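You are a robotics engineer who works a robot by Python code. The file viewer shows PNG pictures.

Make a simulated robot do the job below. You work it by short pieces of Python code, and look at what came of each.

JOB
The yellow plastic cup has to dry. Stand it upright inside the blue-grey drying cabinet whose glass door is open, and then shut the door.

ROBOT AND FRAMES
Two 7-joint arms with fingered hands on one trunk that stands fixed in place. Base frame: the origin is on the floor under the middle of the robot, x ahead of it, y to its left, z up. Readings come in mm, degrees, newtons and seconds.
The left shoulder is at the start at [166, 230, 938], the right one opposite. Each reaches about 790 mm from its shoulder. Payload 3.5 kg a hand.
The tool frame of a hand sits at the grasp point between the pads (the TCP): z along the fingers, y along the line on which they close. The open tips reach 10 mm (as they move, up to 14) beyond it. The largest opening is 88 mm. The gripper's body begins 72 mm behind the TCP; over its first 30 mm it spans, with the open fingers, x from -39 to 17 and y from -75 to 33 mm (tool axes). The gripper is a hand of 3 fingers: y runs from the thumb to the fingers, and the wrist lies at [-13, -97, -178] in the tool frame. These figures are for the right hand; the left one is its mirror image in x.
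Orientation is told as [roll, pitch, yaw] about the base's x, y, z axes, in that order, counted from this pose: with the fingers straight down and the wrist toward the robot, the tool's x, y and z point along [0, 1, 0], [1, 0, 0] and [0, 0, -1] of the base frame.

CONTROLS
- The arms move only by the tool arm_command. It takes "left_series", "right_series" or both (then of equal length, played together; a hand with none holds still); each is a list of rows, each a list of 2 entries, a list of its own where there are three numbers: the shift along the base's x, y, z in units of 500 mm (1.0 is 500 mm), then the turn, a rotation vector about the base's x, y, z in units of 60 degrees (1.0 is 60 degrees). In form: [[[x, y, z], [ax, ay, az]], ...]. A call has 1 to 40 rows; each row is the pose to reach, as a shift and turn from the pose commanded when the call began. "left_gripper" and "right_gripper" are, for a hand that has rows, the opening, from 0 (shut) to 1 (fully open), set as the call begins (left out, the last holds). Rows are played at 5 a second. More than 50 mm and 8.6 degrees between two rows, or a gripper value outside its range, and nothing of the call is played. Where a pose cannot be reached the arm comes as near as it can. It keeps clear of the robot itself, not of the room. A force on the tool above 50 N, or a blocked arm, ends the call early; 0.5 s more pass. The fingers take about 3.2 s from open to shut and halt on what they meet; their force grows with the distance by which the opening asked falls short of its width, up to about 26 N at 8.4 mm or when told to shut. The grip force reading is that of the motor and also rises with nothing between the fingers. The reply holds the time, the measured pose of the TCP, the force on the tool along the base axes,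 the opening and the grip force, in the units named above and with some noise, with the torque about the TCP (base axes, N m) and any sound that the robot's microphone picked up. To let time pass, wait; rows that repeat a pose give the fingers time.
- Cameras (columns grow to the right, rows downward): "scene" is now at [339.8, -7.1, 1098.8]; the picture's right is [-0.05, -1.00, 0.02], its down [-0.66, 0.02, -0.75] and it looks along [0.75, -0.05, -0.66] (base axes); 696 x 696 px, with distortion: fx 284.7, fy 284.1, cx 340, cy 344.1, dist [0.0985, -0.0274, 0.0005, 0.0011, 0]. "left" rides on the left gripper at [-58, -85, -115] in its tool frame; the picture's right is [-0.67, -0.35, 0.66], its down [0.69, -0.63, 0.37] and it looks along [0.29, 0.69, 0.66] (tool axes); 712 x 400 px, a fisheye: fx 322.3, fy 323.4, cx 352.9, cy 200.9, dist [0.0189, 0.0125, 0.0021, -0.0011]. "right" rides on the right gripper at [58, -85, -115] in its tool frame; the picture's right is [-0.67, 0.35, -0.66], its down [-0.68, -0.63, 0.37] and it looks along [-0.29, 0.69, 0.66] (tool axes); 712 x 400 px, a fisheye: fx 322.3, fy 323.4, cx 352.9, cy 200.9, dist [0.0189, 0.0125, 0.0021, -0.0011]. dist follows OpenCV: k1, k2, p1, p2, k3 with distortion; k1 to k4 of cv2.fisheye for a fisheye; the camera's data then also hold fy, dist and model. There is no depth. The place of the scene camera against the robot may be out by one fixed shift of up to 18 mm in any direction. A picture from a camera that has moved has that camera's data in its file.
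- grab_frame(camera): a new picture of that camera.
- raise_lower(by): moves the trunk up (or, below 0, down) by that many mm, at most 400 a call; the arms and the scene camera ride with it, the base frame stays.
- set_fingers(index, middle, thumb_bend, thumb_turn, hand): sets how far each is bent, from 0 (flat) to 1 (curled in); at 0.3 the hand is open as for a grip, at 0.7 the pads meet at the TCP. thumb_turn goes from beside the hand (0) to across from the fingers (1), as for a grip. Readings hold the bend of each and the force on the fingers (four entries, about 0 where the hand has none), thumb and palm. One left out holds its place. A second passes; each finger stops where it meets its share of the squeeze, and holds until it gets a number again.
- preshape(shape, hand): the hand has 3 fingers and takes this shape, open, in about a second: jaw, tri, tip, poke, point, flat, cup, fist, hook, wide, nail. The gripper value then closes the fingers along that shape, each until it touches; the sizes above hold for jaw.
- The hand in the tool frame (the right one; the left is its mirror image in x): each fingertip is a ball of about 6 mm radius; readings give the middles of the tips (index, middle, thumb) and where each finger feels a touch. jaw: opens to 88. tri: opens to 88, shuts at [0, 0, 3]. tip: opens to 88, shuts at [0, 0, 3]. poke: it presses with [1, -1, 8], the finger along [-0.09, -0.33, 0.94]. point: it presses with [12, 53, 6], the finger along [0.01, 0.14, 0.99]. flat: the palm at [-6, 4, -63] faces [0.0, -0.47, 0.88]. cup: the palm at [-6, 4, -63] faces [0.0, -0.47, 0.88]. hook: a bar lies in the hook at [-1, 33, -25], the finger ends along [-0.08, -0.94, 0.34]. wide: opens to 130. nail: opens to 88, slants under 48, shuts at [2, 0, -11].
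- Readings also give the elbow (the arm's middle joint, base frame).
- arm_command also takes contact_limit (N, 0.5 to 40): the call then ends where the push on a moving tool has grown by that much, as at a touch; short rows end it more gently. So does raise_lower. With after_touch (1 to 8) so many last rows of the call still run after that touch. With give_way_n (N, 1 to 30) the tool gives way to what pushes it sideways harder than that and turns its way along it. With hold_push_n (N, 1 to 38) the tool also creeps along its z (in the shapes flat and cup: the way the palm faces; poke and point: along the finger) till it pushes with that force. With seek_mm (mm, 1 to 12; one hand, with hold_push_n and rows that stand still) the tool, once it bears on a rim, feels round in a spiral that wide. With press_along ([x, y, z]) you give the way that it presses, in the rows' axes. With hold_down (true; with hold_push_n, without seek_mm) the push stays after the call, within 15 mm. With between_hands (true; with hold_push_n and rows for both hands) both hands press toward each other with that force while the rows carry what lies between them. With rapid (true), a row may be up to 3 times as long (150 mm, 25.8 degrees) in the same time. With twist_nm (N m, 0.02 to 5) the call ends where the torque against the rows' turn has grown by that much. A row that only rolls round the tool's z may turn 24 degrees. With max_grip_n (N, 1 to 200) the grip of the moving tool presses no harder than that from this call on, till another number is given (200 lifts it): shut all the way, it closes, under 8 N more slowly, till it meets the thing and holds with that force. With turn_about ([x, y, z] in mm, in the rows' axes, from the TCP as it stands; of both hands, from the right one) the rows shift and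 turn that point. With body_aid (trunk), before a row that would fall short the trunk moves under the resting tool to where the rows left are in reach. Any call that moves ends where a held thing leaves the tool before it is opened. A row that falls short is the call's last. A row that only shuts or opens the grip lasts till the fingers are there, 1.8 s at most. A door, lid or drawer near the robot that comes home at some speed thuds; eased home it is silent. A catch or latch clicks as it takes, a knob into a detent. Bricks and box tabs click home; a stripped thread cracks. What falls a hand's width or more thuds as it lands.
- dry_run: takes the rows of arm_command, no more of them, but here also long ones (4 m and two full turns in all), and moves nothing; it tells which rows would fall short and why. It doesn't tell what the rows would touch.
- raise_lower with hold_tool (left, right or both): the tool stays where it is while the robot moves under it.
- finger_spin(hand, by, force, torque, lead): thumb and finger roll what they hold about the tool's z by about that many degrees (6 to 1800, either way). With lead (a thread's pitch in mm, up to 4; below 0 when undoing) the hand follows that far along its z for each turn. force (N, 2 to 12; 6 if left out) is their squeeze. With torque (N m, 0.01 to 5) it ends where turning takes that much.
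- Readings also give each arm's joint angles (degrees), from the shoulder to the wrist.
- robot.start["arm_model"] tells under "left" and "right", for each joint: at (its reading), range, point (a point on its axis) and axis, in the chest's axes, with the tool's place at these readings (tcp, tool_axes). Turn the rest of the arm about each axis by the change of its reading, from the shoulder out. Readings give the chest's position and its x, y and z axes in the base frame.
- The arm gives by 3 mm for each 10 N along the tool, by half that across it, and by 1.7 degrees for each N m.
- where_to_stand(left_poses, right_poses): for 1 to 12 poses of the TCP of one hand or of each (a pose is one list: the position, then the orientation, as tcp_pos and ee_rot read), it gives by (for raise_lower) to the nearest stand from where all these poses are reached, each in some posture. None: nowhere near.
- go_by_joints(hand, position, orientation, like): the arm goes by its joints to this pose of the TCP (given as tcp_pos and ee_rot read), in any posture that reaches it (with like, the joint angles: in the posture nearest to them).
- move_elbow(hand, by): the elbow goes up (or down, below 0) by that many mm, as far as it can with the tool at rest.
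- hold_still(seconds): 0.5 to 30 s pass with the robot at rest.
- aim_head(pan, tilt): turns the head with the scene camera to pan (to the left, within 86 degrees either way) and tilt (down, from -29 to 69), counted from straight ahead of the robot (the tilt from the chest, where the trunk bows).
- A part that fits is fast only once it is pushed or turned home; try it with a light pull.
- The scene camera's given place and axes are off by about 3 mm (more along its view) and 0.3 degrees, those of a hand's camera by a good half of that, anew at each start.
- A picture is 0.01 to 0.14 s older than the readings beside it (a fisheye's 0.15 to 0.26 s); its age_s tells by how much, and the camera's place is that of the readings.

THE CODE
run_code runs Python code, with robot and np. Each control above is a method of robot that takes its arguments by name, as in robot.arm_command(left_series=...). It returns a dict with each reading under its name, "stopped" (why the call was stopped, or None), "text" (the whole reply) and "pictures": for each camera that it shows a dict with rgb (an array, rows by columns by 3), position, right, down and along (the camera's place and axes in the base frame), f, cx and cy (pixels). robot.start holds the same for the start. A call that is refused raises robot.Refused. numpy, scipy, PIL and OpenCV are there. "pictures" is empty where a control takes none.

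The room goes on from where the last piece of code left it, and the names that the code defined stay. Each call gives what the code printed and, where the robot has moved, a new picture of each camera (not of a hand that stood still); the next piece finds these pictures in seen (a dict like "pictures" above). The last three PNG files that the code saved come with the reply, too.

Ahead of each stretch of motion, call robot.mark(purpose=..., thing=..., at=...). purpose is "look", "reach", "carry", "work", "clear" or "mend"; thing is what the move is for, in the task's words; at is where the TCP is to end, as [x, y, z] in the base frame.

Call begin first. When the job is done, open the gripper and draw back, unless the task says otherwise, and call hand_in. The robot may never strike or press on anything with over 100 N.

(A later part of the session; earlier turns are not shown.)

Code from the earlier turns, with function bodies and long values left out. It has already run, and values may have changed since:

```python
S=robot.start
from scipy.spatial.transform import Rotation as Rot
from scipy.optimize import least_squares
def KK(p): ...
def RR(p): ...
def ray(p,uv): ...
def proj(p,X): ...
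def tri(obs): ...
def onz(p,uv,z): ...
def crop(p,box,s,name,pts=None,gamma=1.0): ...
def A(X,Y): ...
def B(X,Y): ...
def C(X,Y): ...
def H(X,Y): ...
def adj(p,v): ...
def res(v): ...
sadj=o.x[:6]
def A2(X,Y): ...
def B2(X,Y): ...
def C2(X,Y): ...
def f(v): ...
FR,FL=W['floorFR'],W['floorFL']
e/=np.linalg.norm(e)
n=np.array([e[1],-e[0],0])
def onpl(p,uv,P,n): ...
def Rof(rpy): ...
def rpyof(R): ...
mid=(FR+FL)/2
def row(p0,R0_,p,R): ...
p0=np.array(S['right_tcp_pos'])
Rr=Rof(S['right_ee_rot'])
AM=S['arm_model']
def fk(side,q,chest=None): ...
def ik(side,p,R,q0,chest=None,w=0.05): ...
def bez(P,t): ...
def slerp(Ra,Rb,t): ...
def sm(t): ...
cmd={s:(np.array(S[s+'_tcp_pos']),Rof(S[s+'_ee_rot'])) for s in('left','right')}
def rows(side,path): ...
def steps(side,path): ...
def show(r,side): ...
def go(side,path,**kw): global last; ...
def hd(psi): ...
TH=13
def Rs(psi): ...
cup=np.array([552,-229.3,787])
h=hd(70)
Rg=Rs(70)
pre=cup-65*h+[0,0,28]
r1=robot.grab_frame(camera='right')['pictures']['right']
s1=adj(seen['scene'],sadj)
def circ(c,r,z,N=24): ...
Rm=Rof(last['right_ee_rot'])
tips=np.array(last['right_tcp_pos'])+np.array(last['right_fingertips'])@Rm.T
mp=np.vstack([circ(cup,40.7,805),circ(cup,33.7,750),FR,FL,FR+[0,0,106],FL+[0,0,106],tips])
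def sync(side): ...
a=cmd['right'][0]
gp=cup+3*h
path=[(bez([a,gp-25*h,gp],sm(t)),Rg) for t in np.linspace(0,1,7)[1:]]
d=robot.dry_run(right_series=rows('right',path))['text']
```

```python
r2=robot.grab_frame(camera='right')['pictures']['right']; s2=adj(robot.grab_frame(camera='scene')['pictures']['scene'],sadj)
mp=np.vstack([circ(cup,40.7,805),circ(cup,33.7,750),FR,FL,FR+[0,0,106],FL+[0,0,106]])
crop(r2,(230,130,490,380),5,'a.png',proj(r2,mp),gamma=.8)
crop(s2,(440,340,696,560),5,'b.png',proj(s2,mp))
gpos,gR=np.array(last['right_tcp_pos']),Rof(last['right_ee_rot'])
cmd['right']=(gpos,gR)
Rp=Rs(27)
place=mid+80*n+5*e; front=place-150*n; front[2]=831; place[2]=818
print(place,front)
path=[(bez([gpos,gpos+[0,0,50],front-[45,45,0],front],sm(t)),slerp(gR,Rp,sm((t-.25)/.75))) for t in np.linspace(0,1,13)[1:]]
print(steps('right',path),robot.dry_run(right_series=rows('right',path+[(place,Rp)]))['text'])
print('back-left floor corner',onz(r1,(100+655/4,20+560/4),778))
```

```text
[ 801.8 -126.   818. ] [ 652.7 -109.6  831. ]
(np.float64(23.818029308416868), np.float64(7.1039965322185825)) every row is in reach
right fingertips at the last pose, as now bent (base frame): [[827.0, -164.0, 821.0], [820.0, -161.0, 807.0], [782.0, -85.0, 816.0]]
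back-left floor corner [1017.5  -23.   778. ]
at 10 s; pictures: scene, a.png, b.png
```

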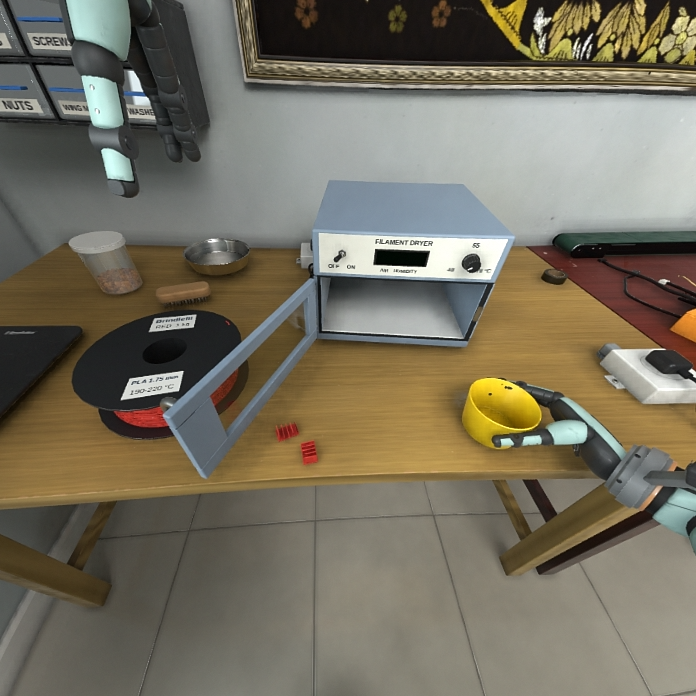

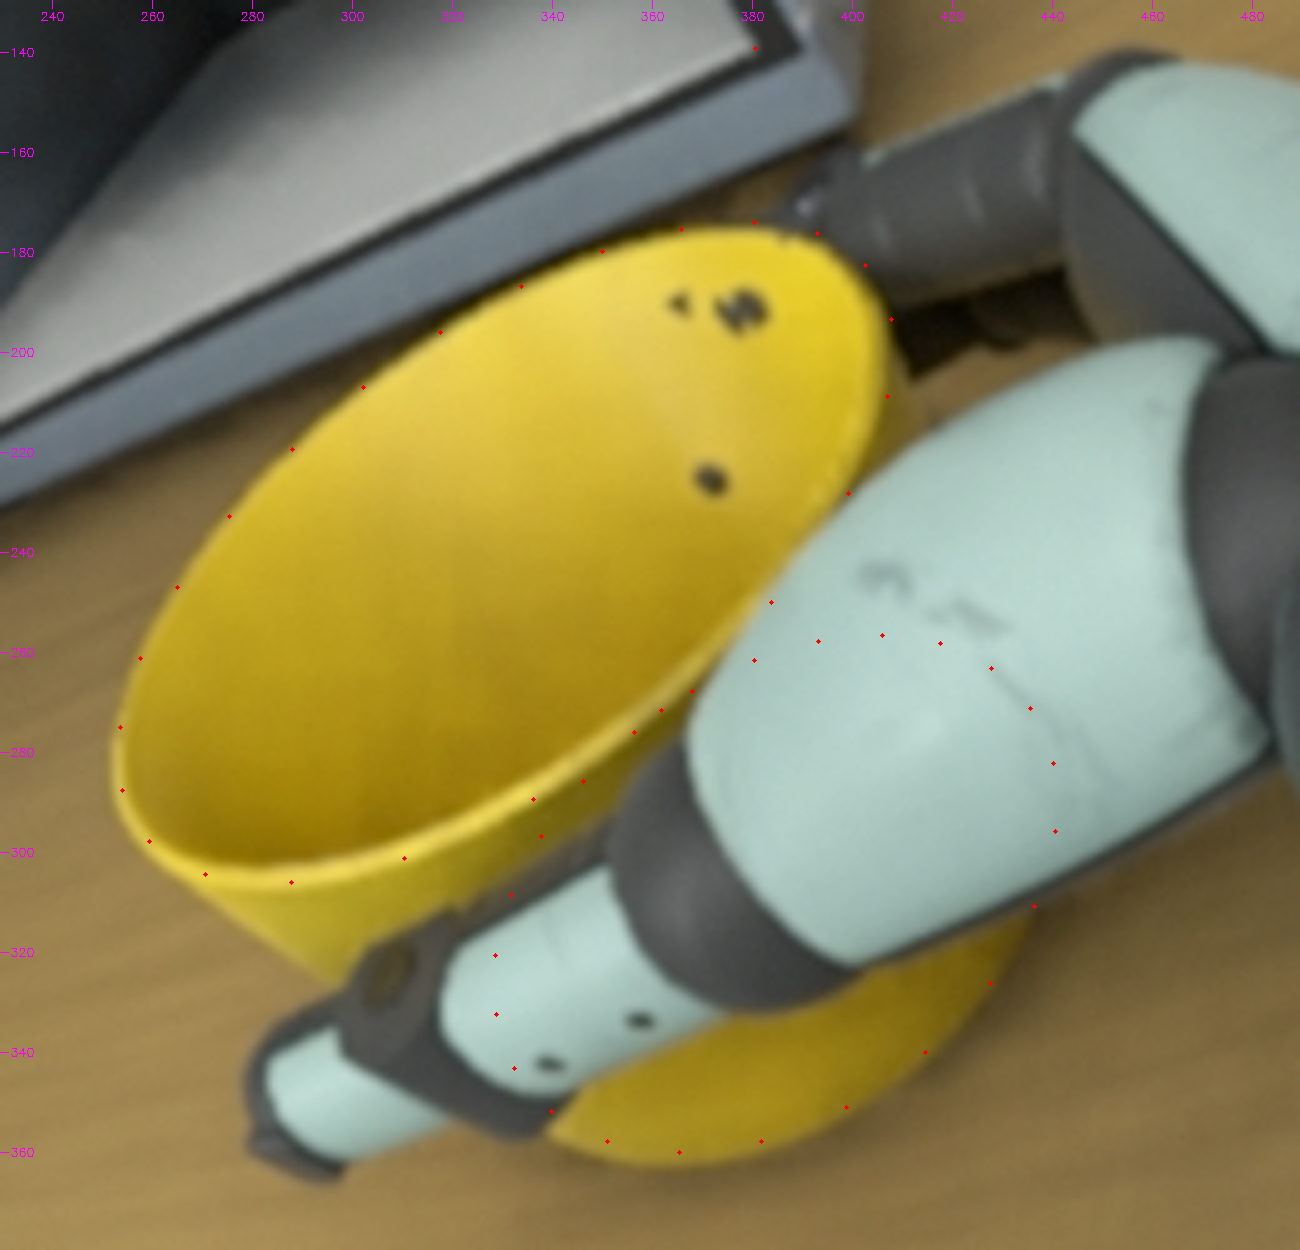

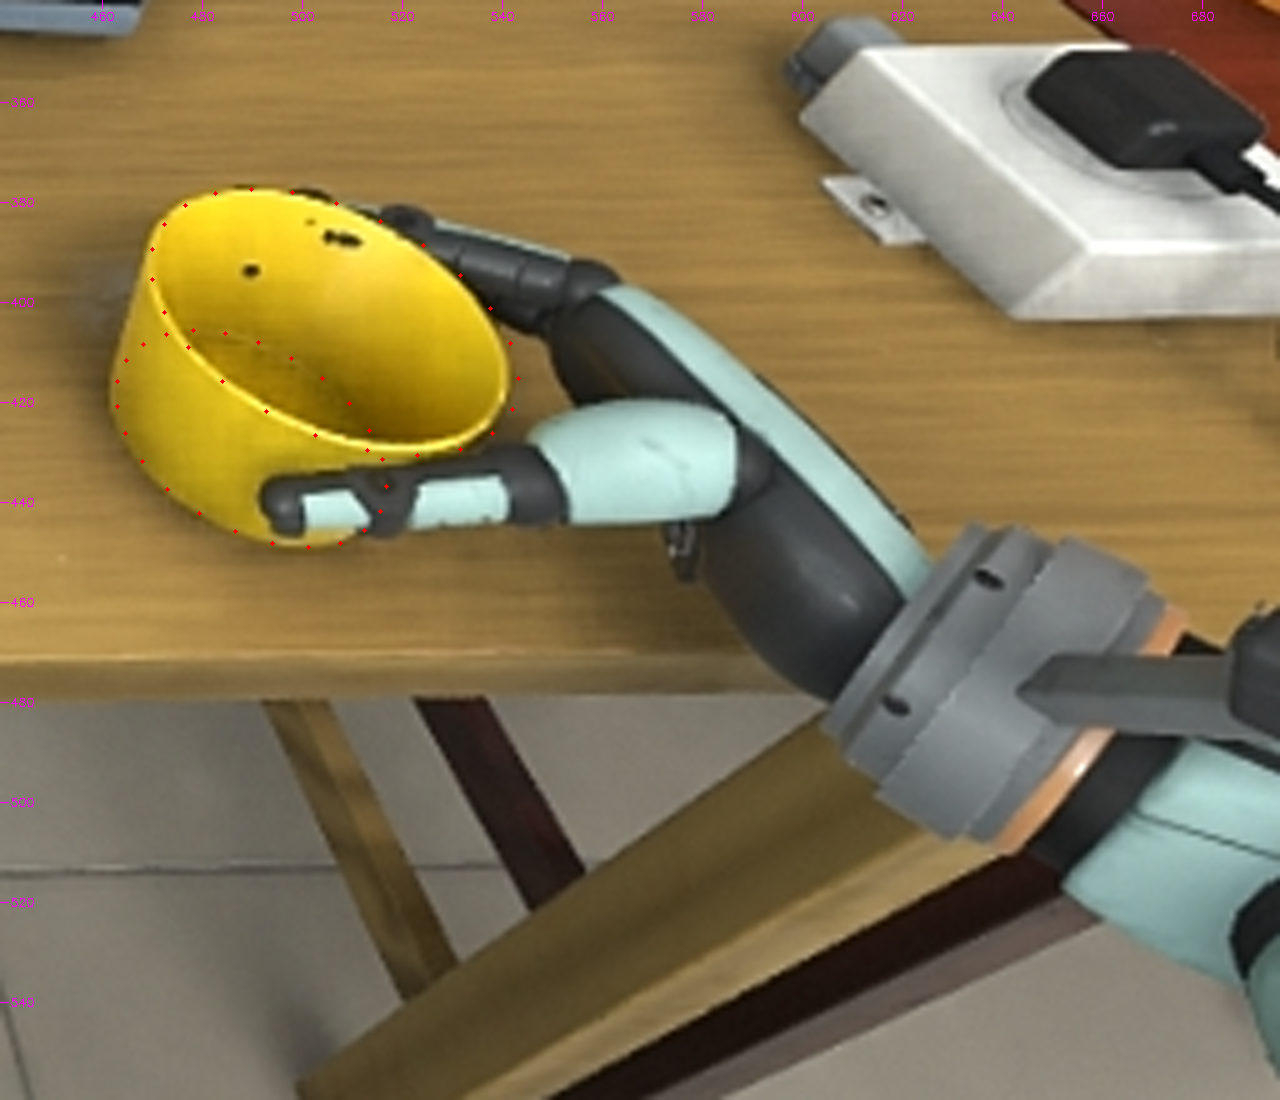

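```python
robot.mark(purpose='carry',thing='yellow plastic cup',at=place.tolist())
r=go('right',path)
r3=robot.grab_frame(camera='right')['pictures']['right']
def held(pts,r): return (np.array(pts)-gpos)@gR@Rof(r['right_ee_rot']).T+np.array(r['right_tcp_pos'])
cupm=np.vstack([circ(cup+[0,1,0],40.5,805),circ(cup+[0,1,0],33.7,749)])
crop(r3,(100,0,520,400),3,'a.png',proj(r3,np.vstack([held(cupm,r),FR,FL,FR+[0,0,106],FL+[0,0,106]])),gamma=.8)
```

```text
stopped None t 13.6
  right_tcp_pos [650.6, -109.6, 828.7]
  right_ee_rot [77.1, -0.1, -62.5]
  right_contact_force [-0.3, -0.3, -1.5]
  right_moment [-0.02, 0.03, -0.01]
  right_gripper_width 78.8
  right_finger_force 8.1
  right_shape wide
  right_bend [0.33, 0.4, 0.33, 0.98]
  right_finger forces [4.7, 3.4, 0.0, 0.1, 8.2, 0.0]
  right_fingertips [[4.5, 46.4, 3.7], [-9.9, 38.4, 4.4], [-0.3, -48.3, 2.1]]
  right_touch [[7.5, 32.7, -23.0], [-8.5, 34.6, 1.7], [3.7, -35.1, -21.8]]
  right_joint angles [51.3, 8.0, -16.2, 125.1, -5.1, -94.1, 140.2]
  right_elbow [303.3, -234.8, 644.4]
  right joints allow a turn about the tool's z of [30.0, -230.0]
  trunk travel left (down, up) [-35.0, 420.0]
  chest position [108.8, 0.3, 927.0]
  head pan, tilt [-3.3, 15.1]
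at 14 s; pictures: scene, right, a.png
```

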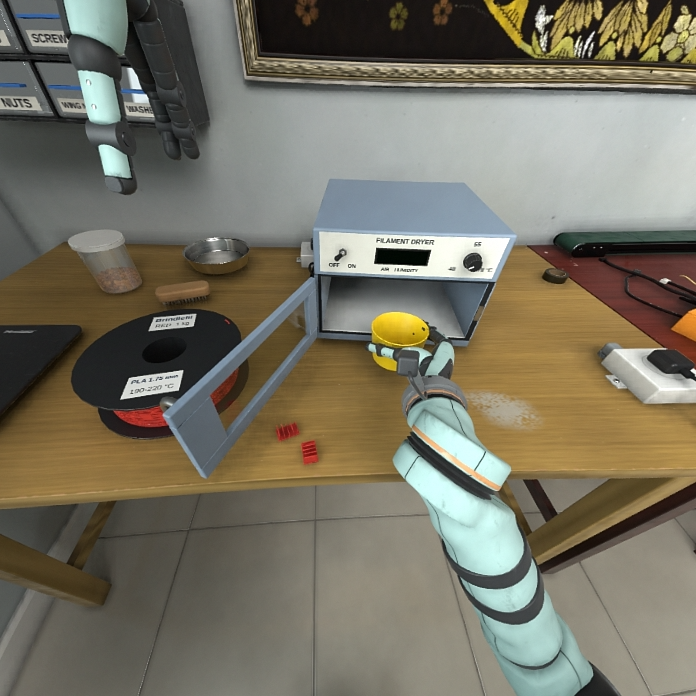

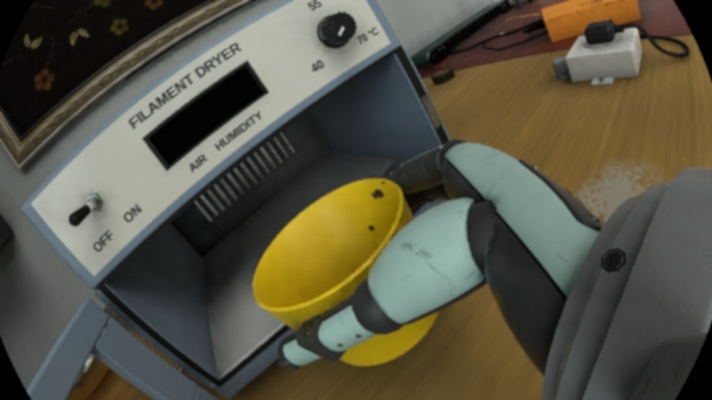

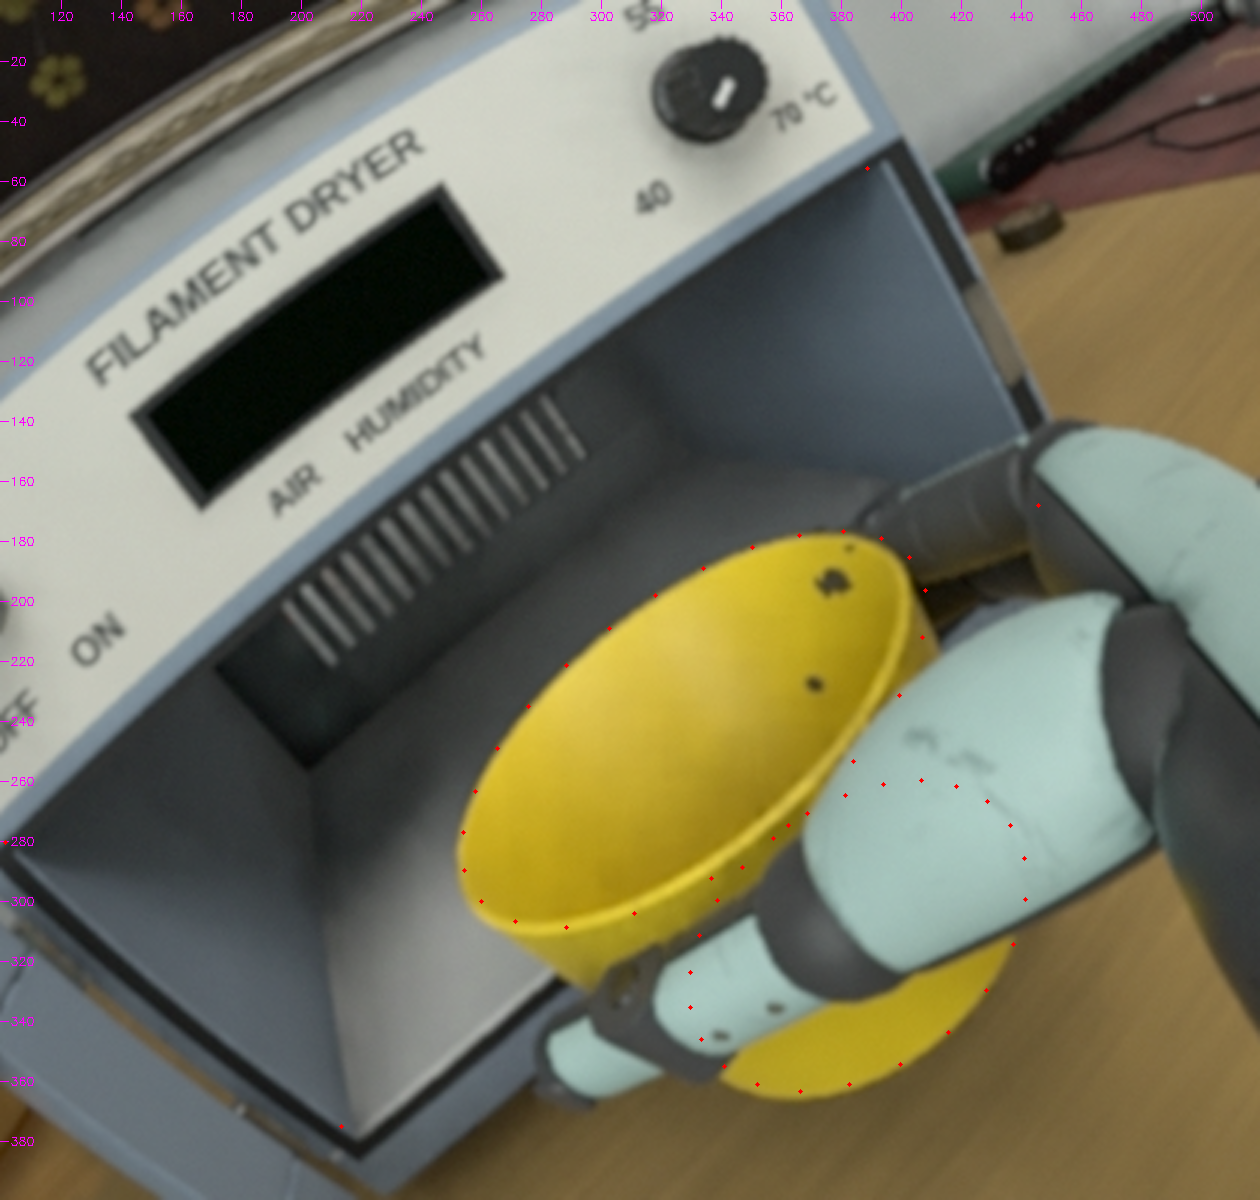

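```python
robot.mark(purpose='carry',thing='yellow plastic cup',at=place.tolist())
r=robot.move_elbow(hand='right',by=200); last=r; show(r,'right')
print(fk('right',r['right_joint angles'],r)[2])
```

```text
stopped None t 14.7
  right_tcp_pos [652.4, -110.1, 828.7]
  right_ee_rot [77.1, -0.1, -62.6]
  right_contact_force [-0.4, 0.1, -0.8]
  right_moment [0.0, 0.03, -0.03]
  right_gripper_width 79.7
  right_finger_force 7.6
  right_shape wide
  right_bend [0.33, 0.4, 0.32, 0.98]
  right_finger forces [4.7, 3.7, 0.0, 0.0, 8.5, 0.0]
  right_fingertips [[4.5, 46.4, 3.7], [-9.9, 38.4, 4.4], [-0.9, -47.7, 2.1]]
  right_touch [[7.0, 33.2, -23.0], [-9.0, 34.5, 2.3], [2.7, -35.4, -21.7]]
  right_joint angles [61.0, 31.6, -31.8, 125.7, 13.3, -111.7, 172.2]
  right_elbow [358.1, -332.6, 703.9]
  right hand out of reach, approached as far as the arm can row 1
  trunk travel left (down, up) [-35.0, 420.0]
  chest position [108.3, -0.1, 927.9]
  head pan, tilt [-3.3, 15.1]
[[ 139.8 -172.4  912. ]
 [ 159.7 -236.8  913.1]
 [ 213.3 -270.8  848.8]
 [ 358.2 -330.4  704.8]
 [ 403.7 -256.4  745.5]
 [ 446.  -104.9  859.8]
 [ 499.3 -114.6  850.3]]
at 15 s; pictures: scene
```

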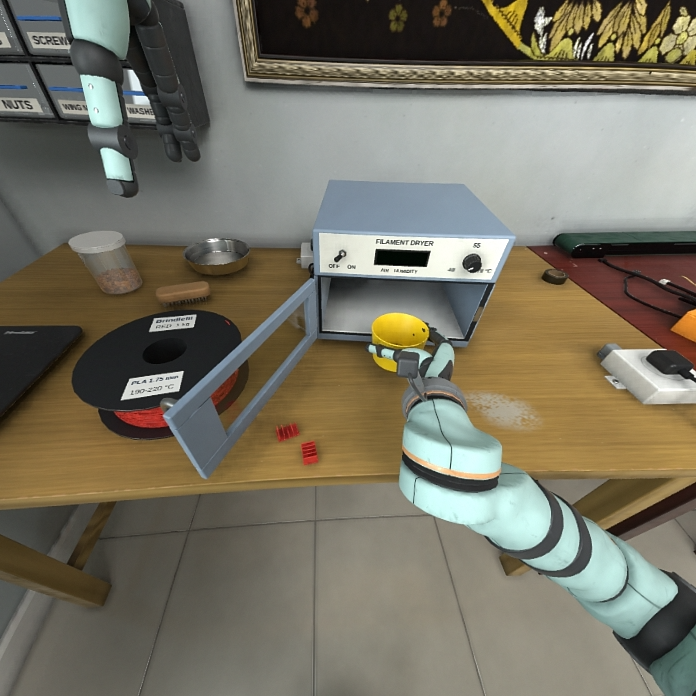

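```python
def clear(J):
    ts=np.linspace(0,1,40)[:,None]; P=np.vstack([J[3]+(J[4]-J[3])*ts,J[4]+(J[5]-J[4])*ts])
    return np.hypot(np.maximum(487-P[:,0],0),np.maximum(P[:,2]-748,0)).min()
def ik7(side,p,R,q0,q7,chest):
    lo,hi=np.array(AM[side]['range']).T
    def r_(q):
        a,b,_=fk(side,np.r_[q,q7],chest); return np.r_[a-p,5*np.degrees(Rot.from_matrix(b@R.T).as_rotvec())]
    o=least_squares(r_,q0[:6],bounds=(lo[:6],hi[:6])); return np.r_[o.x,q7],np.linalg.norm(o.fun)
qn=np.array(last['right_joint angles'])
for dz in (0,60,100,140):
    ch={'chest position':np.array(last['chest position'])+[0,0,dz],'chest axes':last['chest axes']}
    for q7 in (170,150,130,110):
        out=[]
        for p in (front,(front+place)/2,place):
            q,e_=ik7('right',p,Rp,qn,q7,ch); J=fk('right',q,ch)[2]; out.append((round(e_),round(clear(J)),J[3].round().tolist()))
        print(dz,q7,out)
```

```text
0 170 [(0, 74, [356.0, -323.0, 700.0]), (0, 39, [384.0, -330.0, 732.0]), (0, 34, [412.0, -322.0, 768.0])]
0 150 [(0, 81, [321.0, -264.0, 659.0]), (0, 34, [356.0, -271.0, 685.0]), (0, 8, [390.0, -269.0, 719.0])]
0 130 [(0, 88, [286.0, -192.0, 642.0]), (0, 38, [328.0, -200.0, 664.0]), (0, 5, [369.0, -202.0, 697.0])]
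0 110 [(0, 97, [253.0, -116.0, 652.0]), (0, 47, [304.0, -126.0, 671.0]), (0, 14, [352.0, -134.0, 703.0])]
60 170 [(0, 95, [322.0, -327.0, 734.0]), (0, 60, [357.0, -325.0, 762.0]), (0, 52, [392.0, -310.0, 793.0])]
60 150 [(0, 98, [280.0, -267.0, 697.0]), (0, 55, [323.0, -267.0, 721.0]), (0, 33, [366.0, -257.0, 753.0])]
60 130 [(0, 103, [242.0, -194.0, 685.0]), (0, 57, [294.0, -196.0, 705.0]), (0, 31, [345.0, -193.0, 738.0])]
60 110 [(0, 108, [214.0, -121.0, 698.0]), (0, 65, [274.0, -127.0, 715.0]), (0, 39, [331.0, -131.0, 747.0])]
100 170 [(0, 106, [298.0, -325.0, 759.0]), (0, 73, [339.0, -318.0, 783.0]), (0, 65, [378.0, -298.0, 813.0])]
100 150 [(0, 107, [253.0, -263.0, 726.0]), (0, 68, [303.0, -258.0, 747.0]), (0, 50, [351.0, -244.0, 778.0])]
100 130 [(0, 110, [216.0, -190.0, 719.0]), (0, 70, [275.0, -189.0, 737.0]), (0, 49, [331.0, -182.0, 770.0])]
100 110 [(0, 113, [193.0, -120.0, 735.0]), (0, 76, [258.0, -124.0, 750.0]), (0, 57, [321.0, -127.0, 782.0])]
140 170 [(0, 113, [275.0, -317.0, 784.0]), (0, 84, [320.0, -306.0, 806.0]), (0, 79, [363.0, -281.0, 834.0])]
140 150 [(0, 113, [228.0, -252.0, 758.0]), (0, 80, [283.0, -244.0, 777.0]), (0, 66, [336.0, -225.0, 808.0])]
140 130 [(0, 114, [194.0, -179.0, 757.0]), (0, 82, [258.0, -177.0, 773.0]), (0, 68, [320.0, -166.0, 807.0])]
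140 110 [(0, 116, [177.0, -115.0, 775.0]), (0, 87, [246.0, -119.0, 788.0]), (0, 76, [314.0, -119.0, 822.0])]
at 15 s; pictures: none, as the robot has not moved
```

```python
fl=lambda v:[float(a) for a in v]
for Z in range(1300,1750,50):
    hi=[300,300,Z,0,0,0]
    a=robot.where_to_stand(left_poses=[hi])['text']
    b=robot.where_to_stand(left_poses=[hi],right_poses=[fl([*place,*rpyof(Rp)])])['text']
    b2=robot.where_to_stand(left_poses=[hi],right_poses=[fl([*(place+[50,0,0]),*rpyof(Rp)])])['text']
    c=robot.where_to_stand(left_poses=[hi,[700,-170,875,0,-50,-25]])['text']
    print(Z,a,'|',b,'|',b2,'|',c)
```

```text
1300 by: 100.0 | by: 100.0 | by: None | by: 100.0
1350 by: 100.0 | by: 100.0 | by: None | by: 100.0
1400 by: 200.0 | by: None | by: None | by: None
1450 by: 300.0 | by: None | by: None | by: None
1500 by: 300.0 | by: None | by: None | by: None
1550 by: 400.0 | by: None | by: None | by: None
1600 by: 400.0 | by: None | by: None | by: None
1650 by: None | by: None | by: None | by: None
1700 by: None | by: None | by: None | by: None
at 15 s; pictures: scene
```

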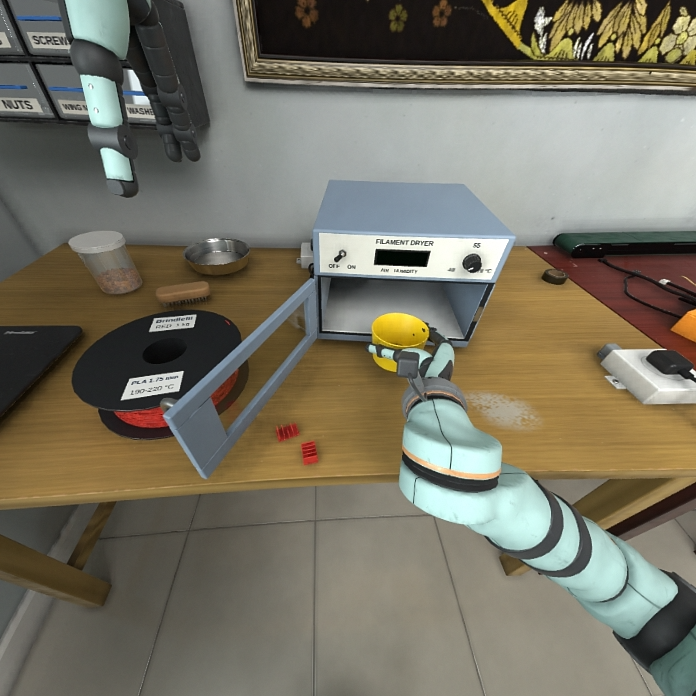

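```python
hi=[300,300,1350,0,0,0]
ok=[(dx,robot.where_to_stand(left_poses=[hi],right_poses=[fl([*(place+[dx,0,0]),*rpyof(Rp)])])['text']) for dx in (10,20,30,40)]
print(ok)
print([(dx,robot.where_to_stand(right_poses=[fl([*(place+[dx,0,0]),*rpyof(Rp)])])['text']) for dx in (100,120,140,160,180)])
robot.mark(purpose='carry',thing='yellow plastic cup',at=place.tolist())
r=robot.raise_lower(by=100 if 'None' not in ok[0][1] else 90,hold_tool='both'); last=r; print(r['text'])
qn=np.array(last['right_joint angles'])
for q7 in (170,150,130,110):
    out=[]
    for p in (front,(front+place)/2,place):
        q,e_=ik7('right',p,Rp,qn,q7,last); J=fk('right',q,last)[2]; out.append((round(e_),round(clear(J)),J[3].round().tolist()))
    print(q7,out)
```

```text
[(10, 'by: 100.0'), (20, 'by: None'), (30, 'by: None'), (40, 'by: None')]
[(100, 'by: 0.0'), (120, 'by: None'), (140, 'by: None'), (160, 'by: None'), (180, 'by: None')]
clock: 16.9
left_tcp_pos: [570.9, 106.3, 1053.1]
left_ee_rot: [0.0, 0.3, 0.0]
left_contact_force: [0.5, 0.3, -0.4]
left_moment: [-0.02, 0.0, 0.01]
left_gripper_width: 87.6
left_finger_force: 0.1
left_shape: jaw
left_bend: [0.3, 0.3, 0.3, 0.97]
left_finger forces: [0.0, 0.0, 0.0, 0.1, 0.1, 0.0]
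left_fingertips: [[-4.5, 49.1, 2.2], [9.4, 49.6, 3.2], [-0.3, -50.0, 1.0]]
left_joint angles: [115.8, 59.8, -66.5, 102.7, 111.8, -108.6, 103.6]
left_elbow: [361.1, 373.8, 1164.0]
right_tcp_pos: [652.4, -110.0, 827.3]
right_ee_rot: [76.7, 0.1, -62.6]
right_contact_force: [0.3, -1.4, -0.3]
right_moment: [-0.03, 0.01, 0.0]
right_gripper_width: 77.4
right_finger_force: 7.4
right_shape: wide
right_bend: [0.33, 0.4, 0.33, 0.98]
right_finger forces: [4.5, 3.3, 0.0, 0.0, 7.9, 0.0]
right_fingertips: [[4.9, 46.3, 3.8], [-9.9, 38.4, 4.4], [-0.9, -47.7, 2.1]]
right_touch: [[6.6, 32.5, -23.7], [-8.5, 35.4, 2.0], [2.3, -34.7, -22.1]]
right_joint angles: [42.6, 24.3, -36.6, 102.7, -11.6, -80.8, 172.2]
right_elbow: [266.1, -316.9, 799.9]
trunk travel left (down, up): [-135.0, 320.0]
chest position: [55.1, 0.9, 1050.1]
chest axes: [[0.963, -0.0001, -0.2695], [0.0, 1.0, -0.0001], [0.2695, 0.0001, 0.963]]
head pan, tilt: [-3.3, 15.1]
170 [(0, 115, [262.0, -309.0, 795.0]), (0, 91, [304.0, -291.0, 821.0]), (0, 92, [345.0, -250.0, 857.0])]
150 [(0, 114, [222.0, -247.0, 764.0]), (0, 85, [273.0, -234.0, 791.0]), (0, 81, [325.0, -199.0, 837.0])]
130 [(0, 115, [193.0, -177.0, 759.0]), (0, 86, [253.0, -170.0, 787.0]), (0, 85, [315.0, -147.0, 843.0])]
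110 [(0, 116, [177.0, -114.0, 775.0]), (0, 90, [243.0, -116.0, 802.0]), (0, 95, [314.0, -109.0, 863.0])]
at 17 s; pictures: scene
```

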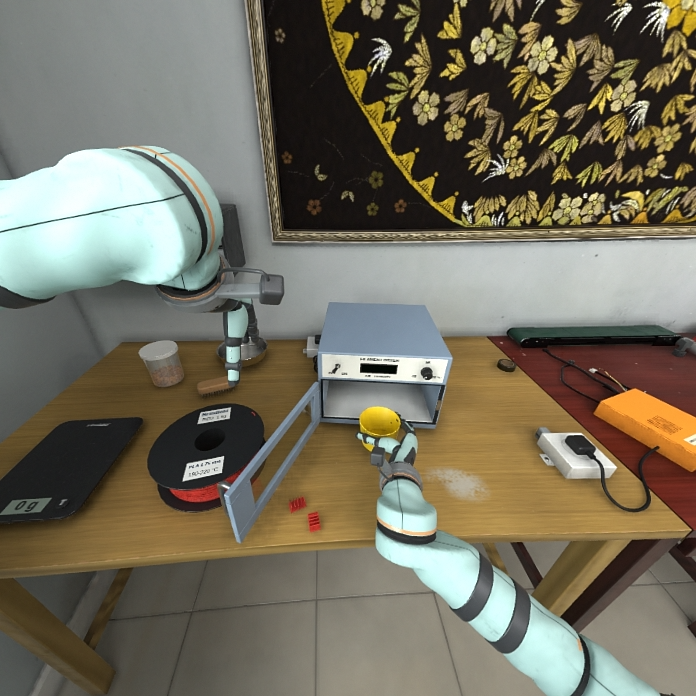

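```python
for s in('left','right'): cmd[s]=(np.array(last[s+'_tcp_pos']),Rof(last[s+'_ee_rot']))
a=cmd['right'][0]; place=mid+77*n+5*e; place[2]=817; above=place+[0,0,9]
path=[(bez([a,a+30*n+[0,0,4],above-25*n+[0,0,5],above],sm(t)),Rp) for t in np.linspace(0,1,11)[1:]]
down=[(above-[0,0,d],Rp) for d in (3,6,8,10,12,14)]
d=robot.dry_run(right_series=rows('right',path+down))['text']; print(d)
if d.startswith('every'):
    robot.mark(purpose='carry',thing='yellow plastic cup',at=place.tolist())
    r=go('right',path)
    if not r['stopped'] and np.linalg.norm(r['right_contact_force'])<3.5:
        r=go('right',down,contact_limit=2.5); print(r['text'][-300:])
```

```text
every row is in reach
right fingertips at the last pose, as now bent (base frame): [[823.0, -164.0, 819.0], [818.0, -159.0, 805.0], [778.0, -82.0, 813.0]]
stopped None t 20.0
  right_tcp_pos [798.9, -126.2, 829.8]
  right_ee_rot [77.4, -0.3, -63.3]
  right_contact_force [0.5, 0.2, -0.7]
  right_moment [-0.02, 0.01, -0.03]
  right_gripper_width 79.2
  right_finger_force 8.2
  right_shape wide
  right_bend [0.33, 0.4, 0.32, 0.98]
  right_finger forces [4.6, 3.7, 0.1, 0.0, 8.2, 0.1]
  right_fingertips [[3.9, 46.2, 3.3], [-9.3, 38.5, 4.2], [-0.9, -47.7, 2.1]]
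  right_touch [[6.5, 33.7, -23.1], [-9.3, 34.9, 2.2], [1.8, -35.2, -21.5]]
  right_joint angles [59.1, 11.6, -18.1, 61.5, -28.4, -48.3, 160.7]
  right_elbow [331.4, -240.1, 844.0]
  right joints allow a turn about the tool's z of [130.0, -30.0]
  trunk travel left (down, up) [-135.0, 320.0]
  chest position [55.3, 1.1, 1050.5]
  head pan, tilt [-3.3, 15.1]
stopped stopped in row 6 (right hand): the force on the tool changed by as much as was asked; the commanded pose now lies on the row's line, as far along as the tool got t 22.0
  right_tcp_pos [798.9, -126.5, 815.9]
  right_ee_rot [77.4, -0.3, -63.3]
  right_contact_force [-0.1, 0.0, 2.0]
  right_moment [0.04, 0.03, -0.01]
  right_gripper_width 75.6
  right_finger_force 7.7
  right_shape wide
  right_bend [0.33, 0.41, 0.35, 0.98]
  right_finger forces [3.1, 2.7, 0.1, 0.1, 4.7, 0.0]
  right_fingertips [[5.5, 44.6, 3.6], [-9.3, 37.4, 4.6], [-0.9, -46.9, 2.2]]
  right_touch [[7.5, 32.8, -23.5], [-8.8, 34.2, 2.2], [1.9, -35.2, -21.0]]
  right_joint angles [58.8, 11.0, -18.3, 59.5, -31.2, -46.9, 162.9]
  right_elbow [331.6, -237.7, 841.9]
  right joints allow a turn about the tool's z of [130.0, -20.0]
  trunk travel left (down, up) [-135.0, 319.0]
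  chest position [55.1, 1.1, 1050.5]
  head pan, tilt [-3.3, 15.1]
  stopped in row 6 (right hand) the force on the tool changed by as much as was asked; the commanded pose now lies on the row's line, as far along as the tool got
on: [55.1, 1.1, 1050.5]
chest axes: [[0.9631, -0.0001, -0.269], [0.0, 1.0, -0.0003], [0.269, 0.0003, 0.9631]]
head pan, tilt: [-3.3, 15.1]
stopped in row 6 (right hand): the force on the tool changed by as much as was asked; the commanded pose now lies on the row's line, as far along as the tool got
at 22 s; pictures: scene, right
```

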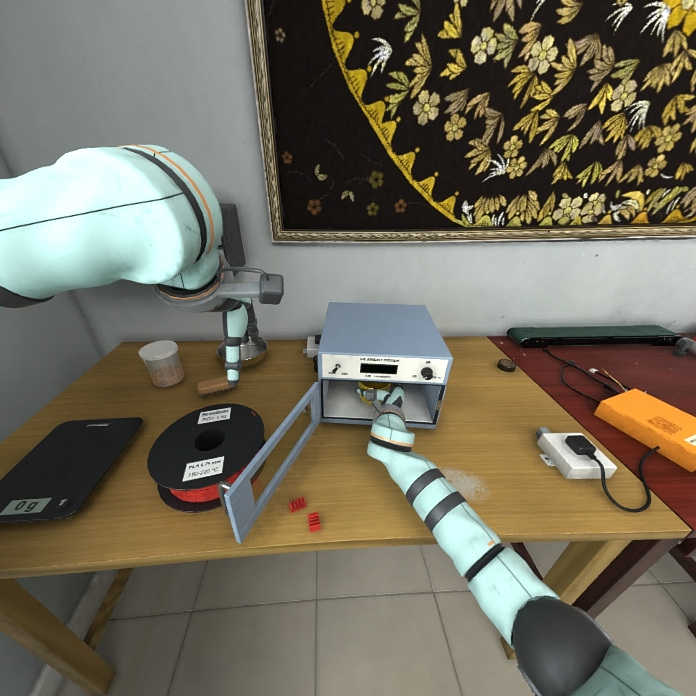

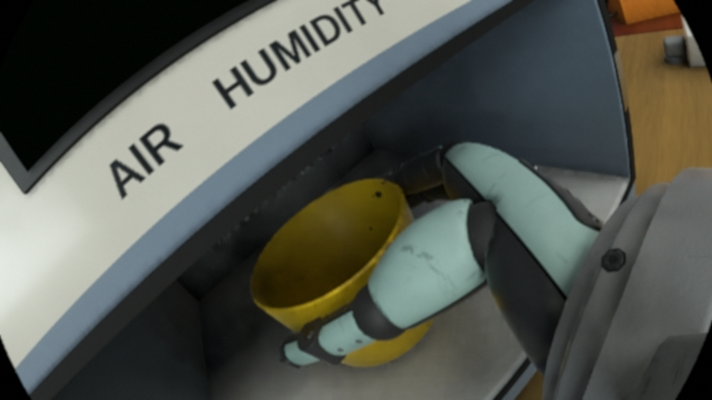

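```python
Hh=np.array([728,14,874.]); PH0,PH1=153.6,263.7
def doorp(phi,off,rad=180): return Hh+rad*hd(phi)+off*hd(phi-90)
def doorR(phi): t=np.clip((phi-PH0)/(PH1-PH0),0,1); return Rof([0,-15-35*t,-30])
a,Ra=cmd['right']; park=np.array([570,-335,865.])
p1=a-45*hd(27)+[0,0,5]; p2=p1-60*n+[0,0,4]
from scipy.interpolate import PchipInterpolator as PI
wp=np.array([a,p1,p2,p2+[-60,-45,10],park]); sl=np.r_[0,np.cumsum(np.linalg.norm(np.diff(wp,axis=0),axis=1))]; cs=PI(sl,wp)
T=np.linspace(0,1,18)[1:]
pr=[(cs(sm(t)*sl[-1]),slerp(Ra,Rs(62),sm((sm(t)*sl[-1]-sl[2])/(sl[-1]-sl[2])))) for t in T]
la,lR=cmd['left']; lp=doorp(PH0,33)
pl=[(bez([la,lp+[0,0,70],lp],sm(t)),slerp(lR,doorR(PH0),sm(t*1.2))) for t in T]
arc=[(doorp(ph,19),doorR(ph)) for ph in np.linspace(PH0,PH1+3,14)]
d1=robot.dry_run(right_series=rows('right',pr+[pr[-1]]*14),left_series=rows('left',pl+arc))['text']; print(d1,steps('right',pr),steps('left',pl))
if d1.startswith('every'):
    robot.mark(purpose='clear',thing='yellow plastic cup',at=park.tolist())
    r=go('right',[cmd['right']],right_gripper=0.8)
    if not r['stopped'] and r['right_gripper_width']>95:
        r=robot.arm_command(right_series=rows('right',pr),left_series=rows('left',pl),left_gripper=0.0); last=r; print(r['text'])
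        for s in('left','right'): cmd[s]=(np.array(last[s+'_tcp_pos']),Rof(last[s+'_ee_rot']))
```

```text
every row is in reach
left fingertips at the last pose, as now bent (base frame): [[723.0, -186.0, 914.0], [731.0, -175.0, 914.0], [670.0, -150.0, 838.0]]
right fingertips at the last pose, as now bent (base frame): [[611.0, -351.0, 869.0], [604.0, -350.0, 856.0], [528.0, -311.0, 864.0]] (np.float64(32.97866202109009), np.float64(6.343128938403799)) (np.float64(16.292679811268446), np.float64(3.5390376674157573))
stopped None t 23.5
  right_tcp_pos [798.6, -126.0, 815.7]
  right_ee_rot [77.4, -0.3, -63.3]
  right_contact_force [-0.1, 0.6, 0.2]
  right_mean force [0.24, -0.16, 0.34]
  right_moment [0.01, -0.04, -0.02]
  right_gripper_width 106.3
  right_finger_force 0.1
  right_shape wide
  right_bend [0.25, 0.25, 0.0, 1.0]
  right_finger forces [0.0, 0.0, 0.0, 0.0, 0.1, 0.1]
  right_fingertips [[4.8, 57.8, -3.6], [-9.2, 58.3, 0.0], [0.1, -58.1, -3.4]]
  right_joint angles [58.8, 11.0, -18.3, 59.6, -31.3, -46.9, 162.9]
  right_elbow [331.6, -237.7, 841.9]
  right joints allow a turn about the tool's z of [130.0, -20.0]
  trunk travel left (down, up) [-135.0, 319.0]
  chest position [55.2, 1.2, 1050.5]
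  head pan, tilt [-3.3, 15.1]
clock: 28.1
left_tcp_pos: [580.0, 122.9, 877.5]
left_ee_rot: [-0.1, -15.1, -29.6]
left_contact_force: [-0.1, 0.2, -0.1]
left_moment: [0.01, 0.01, -0.02]
left_gripper_width: 0.1
left_finger_force: 2.9
left_shape: jaw
left_bend: [0.7, 0.71, 0.71, 1.0]
left_finger forces: [0.0, 0.0, 0.1, 0.1, 0.0, 0.0]
left_fingertips: [[-6.0, 1.9, 4.1], [9.7, 1.2, 3.2], [1.0, -4.7, 2.1]]
left_joint angles: [74.9, 67.3, -56.2, 117.9, 64.6, -61.0, 65.1]
left_elbow: [320.0, 458.0, 1019.7]
right_tcp_pos: [569.5, -334.0, 865.7]
right_ee_rot: [77.0, 0.2, -28.1]
right_contact_force: [-0.7, 0.3, -0.1]
right_moment: [0.0, 0.01, 0.01]
right_gripper_width: 104.9
right_finger_force: 0.0
right_shape: wide
right_bend: [0.26, 0.25, 0.0, 1.0]
right_finger forces: [0.0, 0.1, 0.1, 0.0, 0.0, 0.1]
right_fingertips: [[4.5, 57.1, -2.8], [-9.2, 58.3, 0.0], [0.1, -58.1, -3.4]]
right_joint angles: [11.1, 76.6, -11.5, 107.6, 21.1, 1.0, 131.9]
right_elbow: [131.3, -530.3, 960.5]
left joints allow a turn about the tool's z of: [270.0, -70.0]
right joints allow a turn about the tool's z of: [30.0, -360.0]
trunk travel left (down, up): [-135.0, 319.0]
chest position: [52.6, -0.9, 1049.6]
chest axes: [[0.9632, 0.0002, -0.2687], [0.0, 1.0, 0.0007], [0.2687, -0.0007, 0.9632]]
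head pan, tilt: [-3.3, 15.1]
at 28 s; pictures: scene, right, left
```

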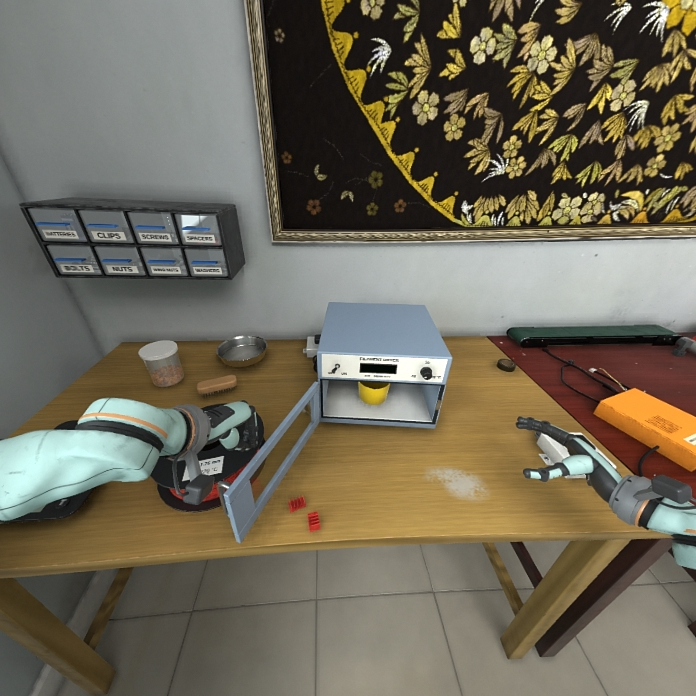

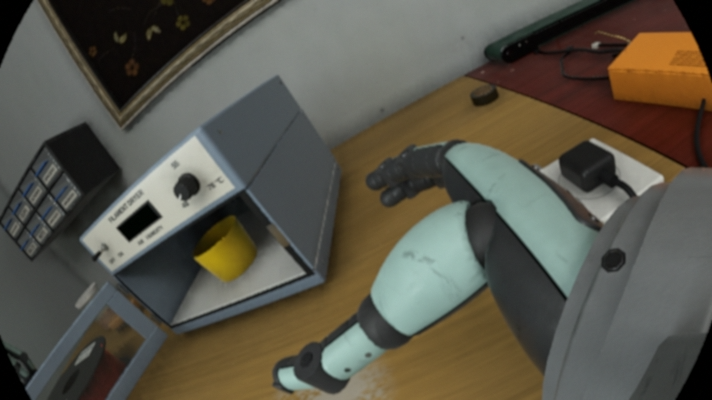

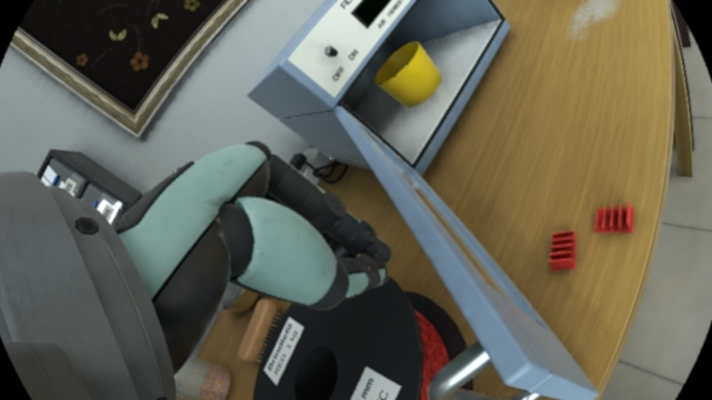

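```python
l4=robot.grab_frame(camera='left')['pictures']['left']; r4=robot.grab_frame(camera='right')['pictures']['right']
cc=np.array([795,-128.5])
mp=np.vstack([circ(cc,40.5,834),circ(cc,33.7,778),FR,FL]+[np.r_[doorp(PH0,5,rr)[:2],887] for rr in range(10,270,30)]+[[486.1,129.7,886.5],[489.6,136.5,886.3],[485.7,129.6,772.7]])
crop(l4,(300,0,660,400),3,'a.png',proj(l4,mp),gamma=.8)
crop(r4,(60,110,350,350),4,'b.png',proj(r4,mp),gamma=.7)
crop(r1,(105,345,165,400),14,'c.png',proj(r1,[[551,50.8,z] for z in (748,760,772)]+[[520.7,20.4,z] for z in (748,760,772)]))
```

```text
at 28 s; pictures: a.png, b.png, c.png
```

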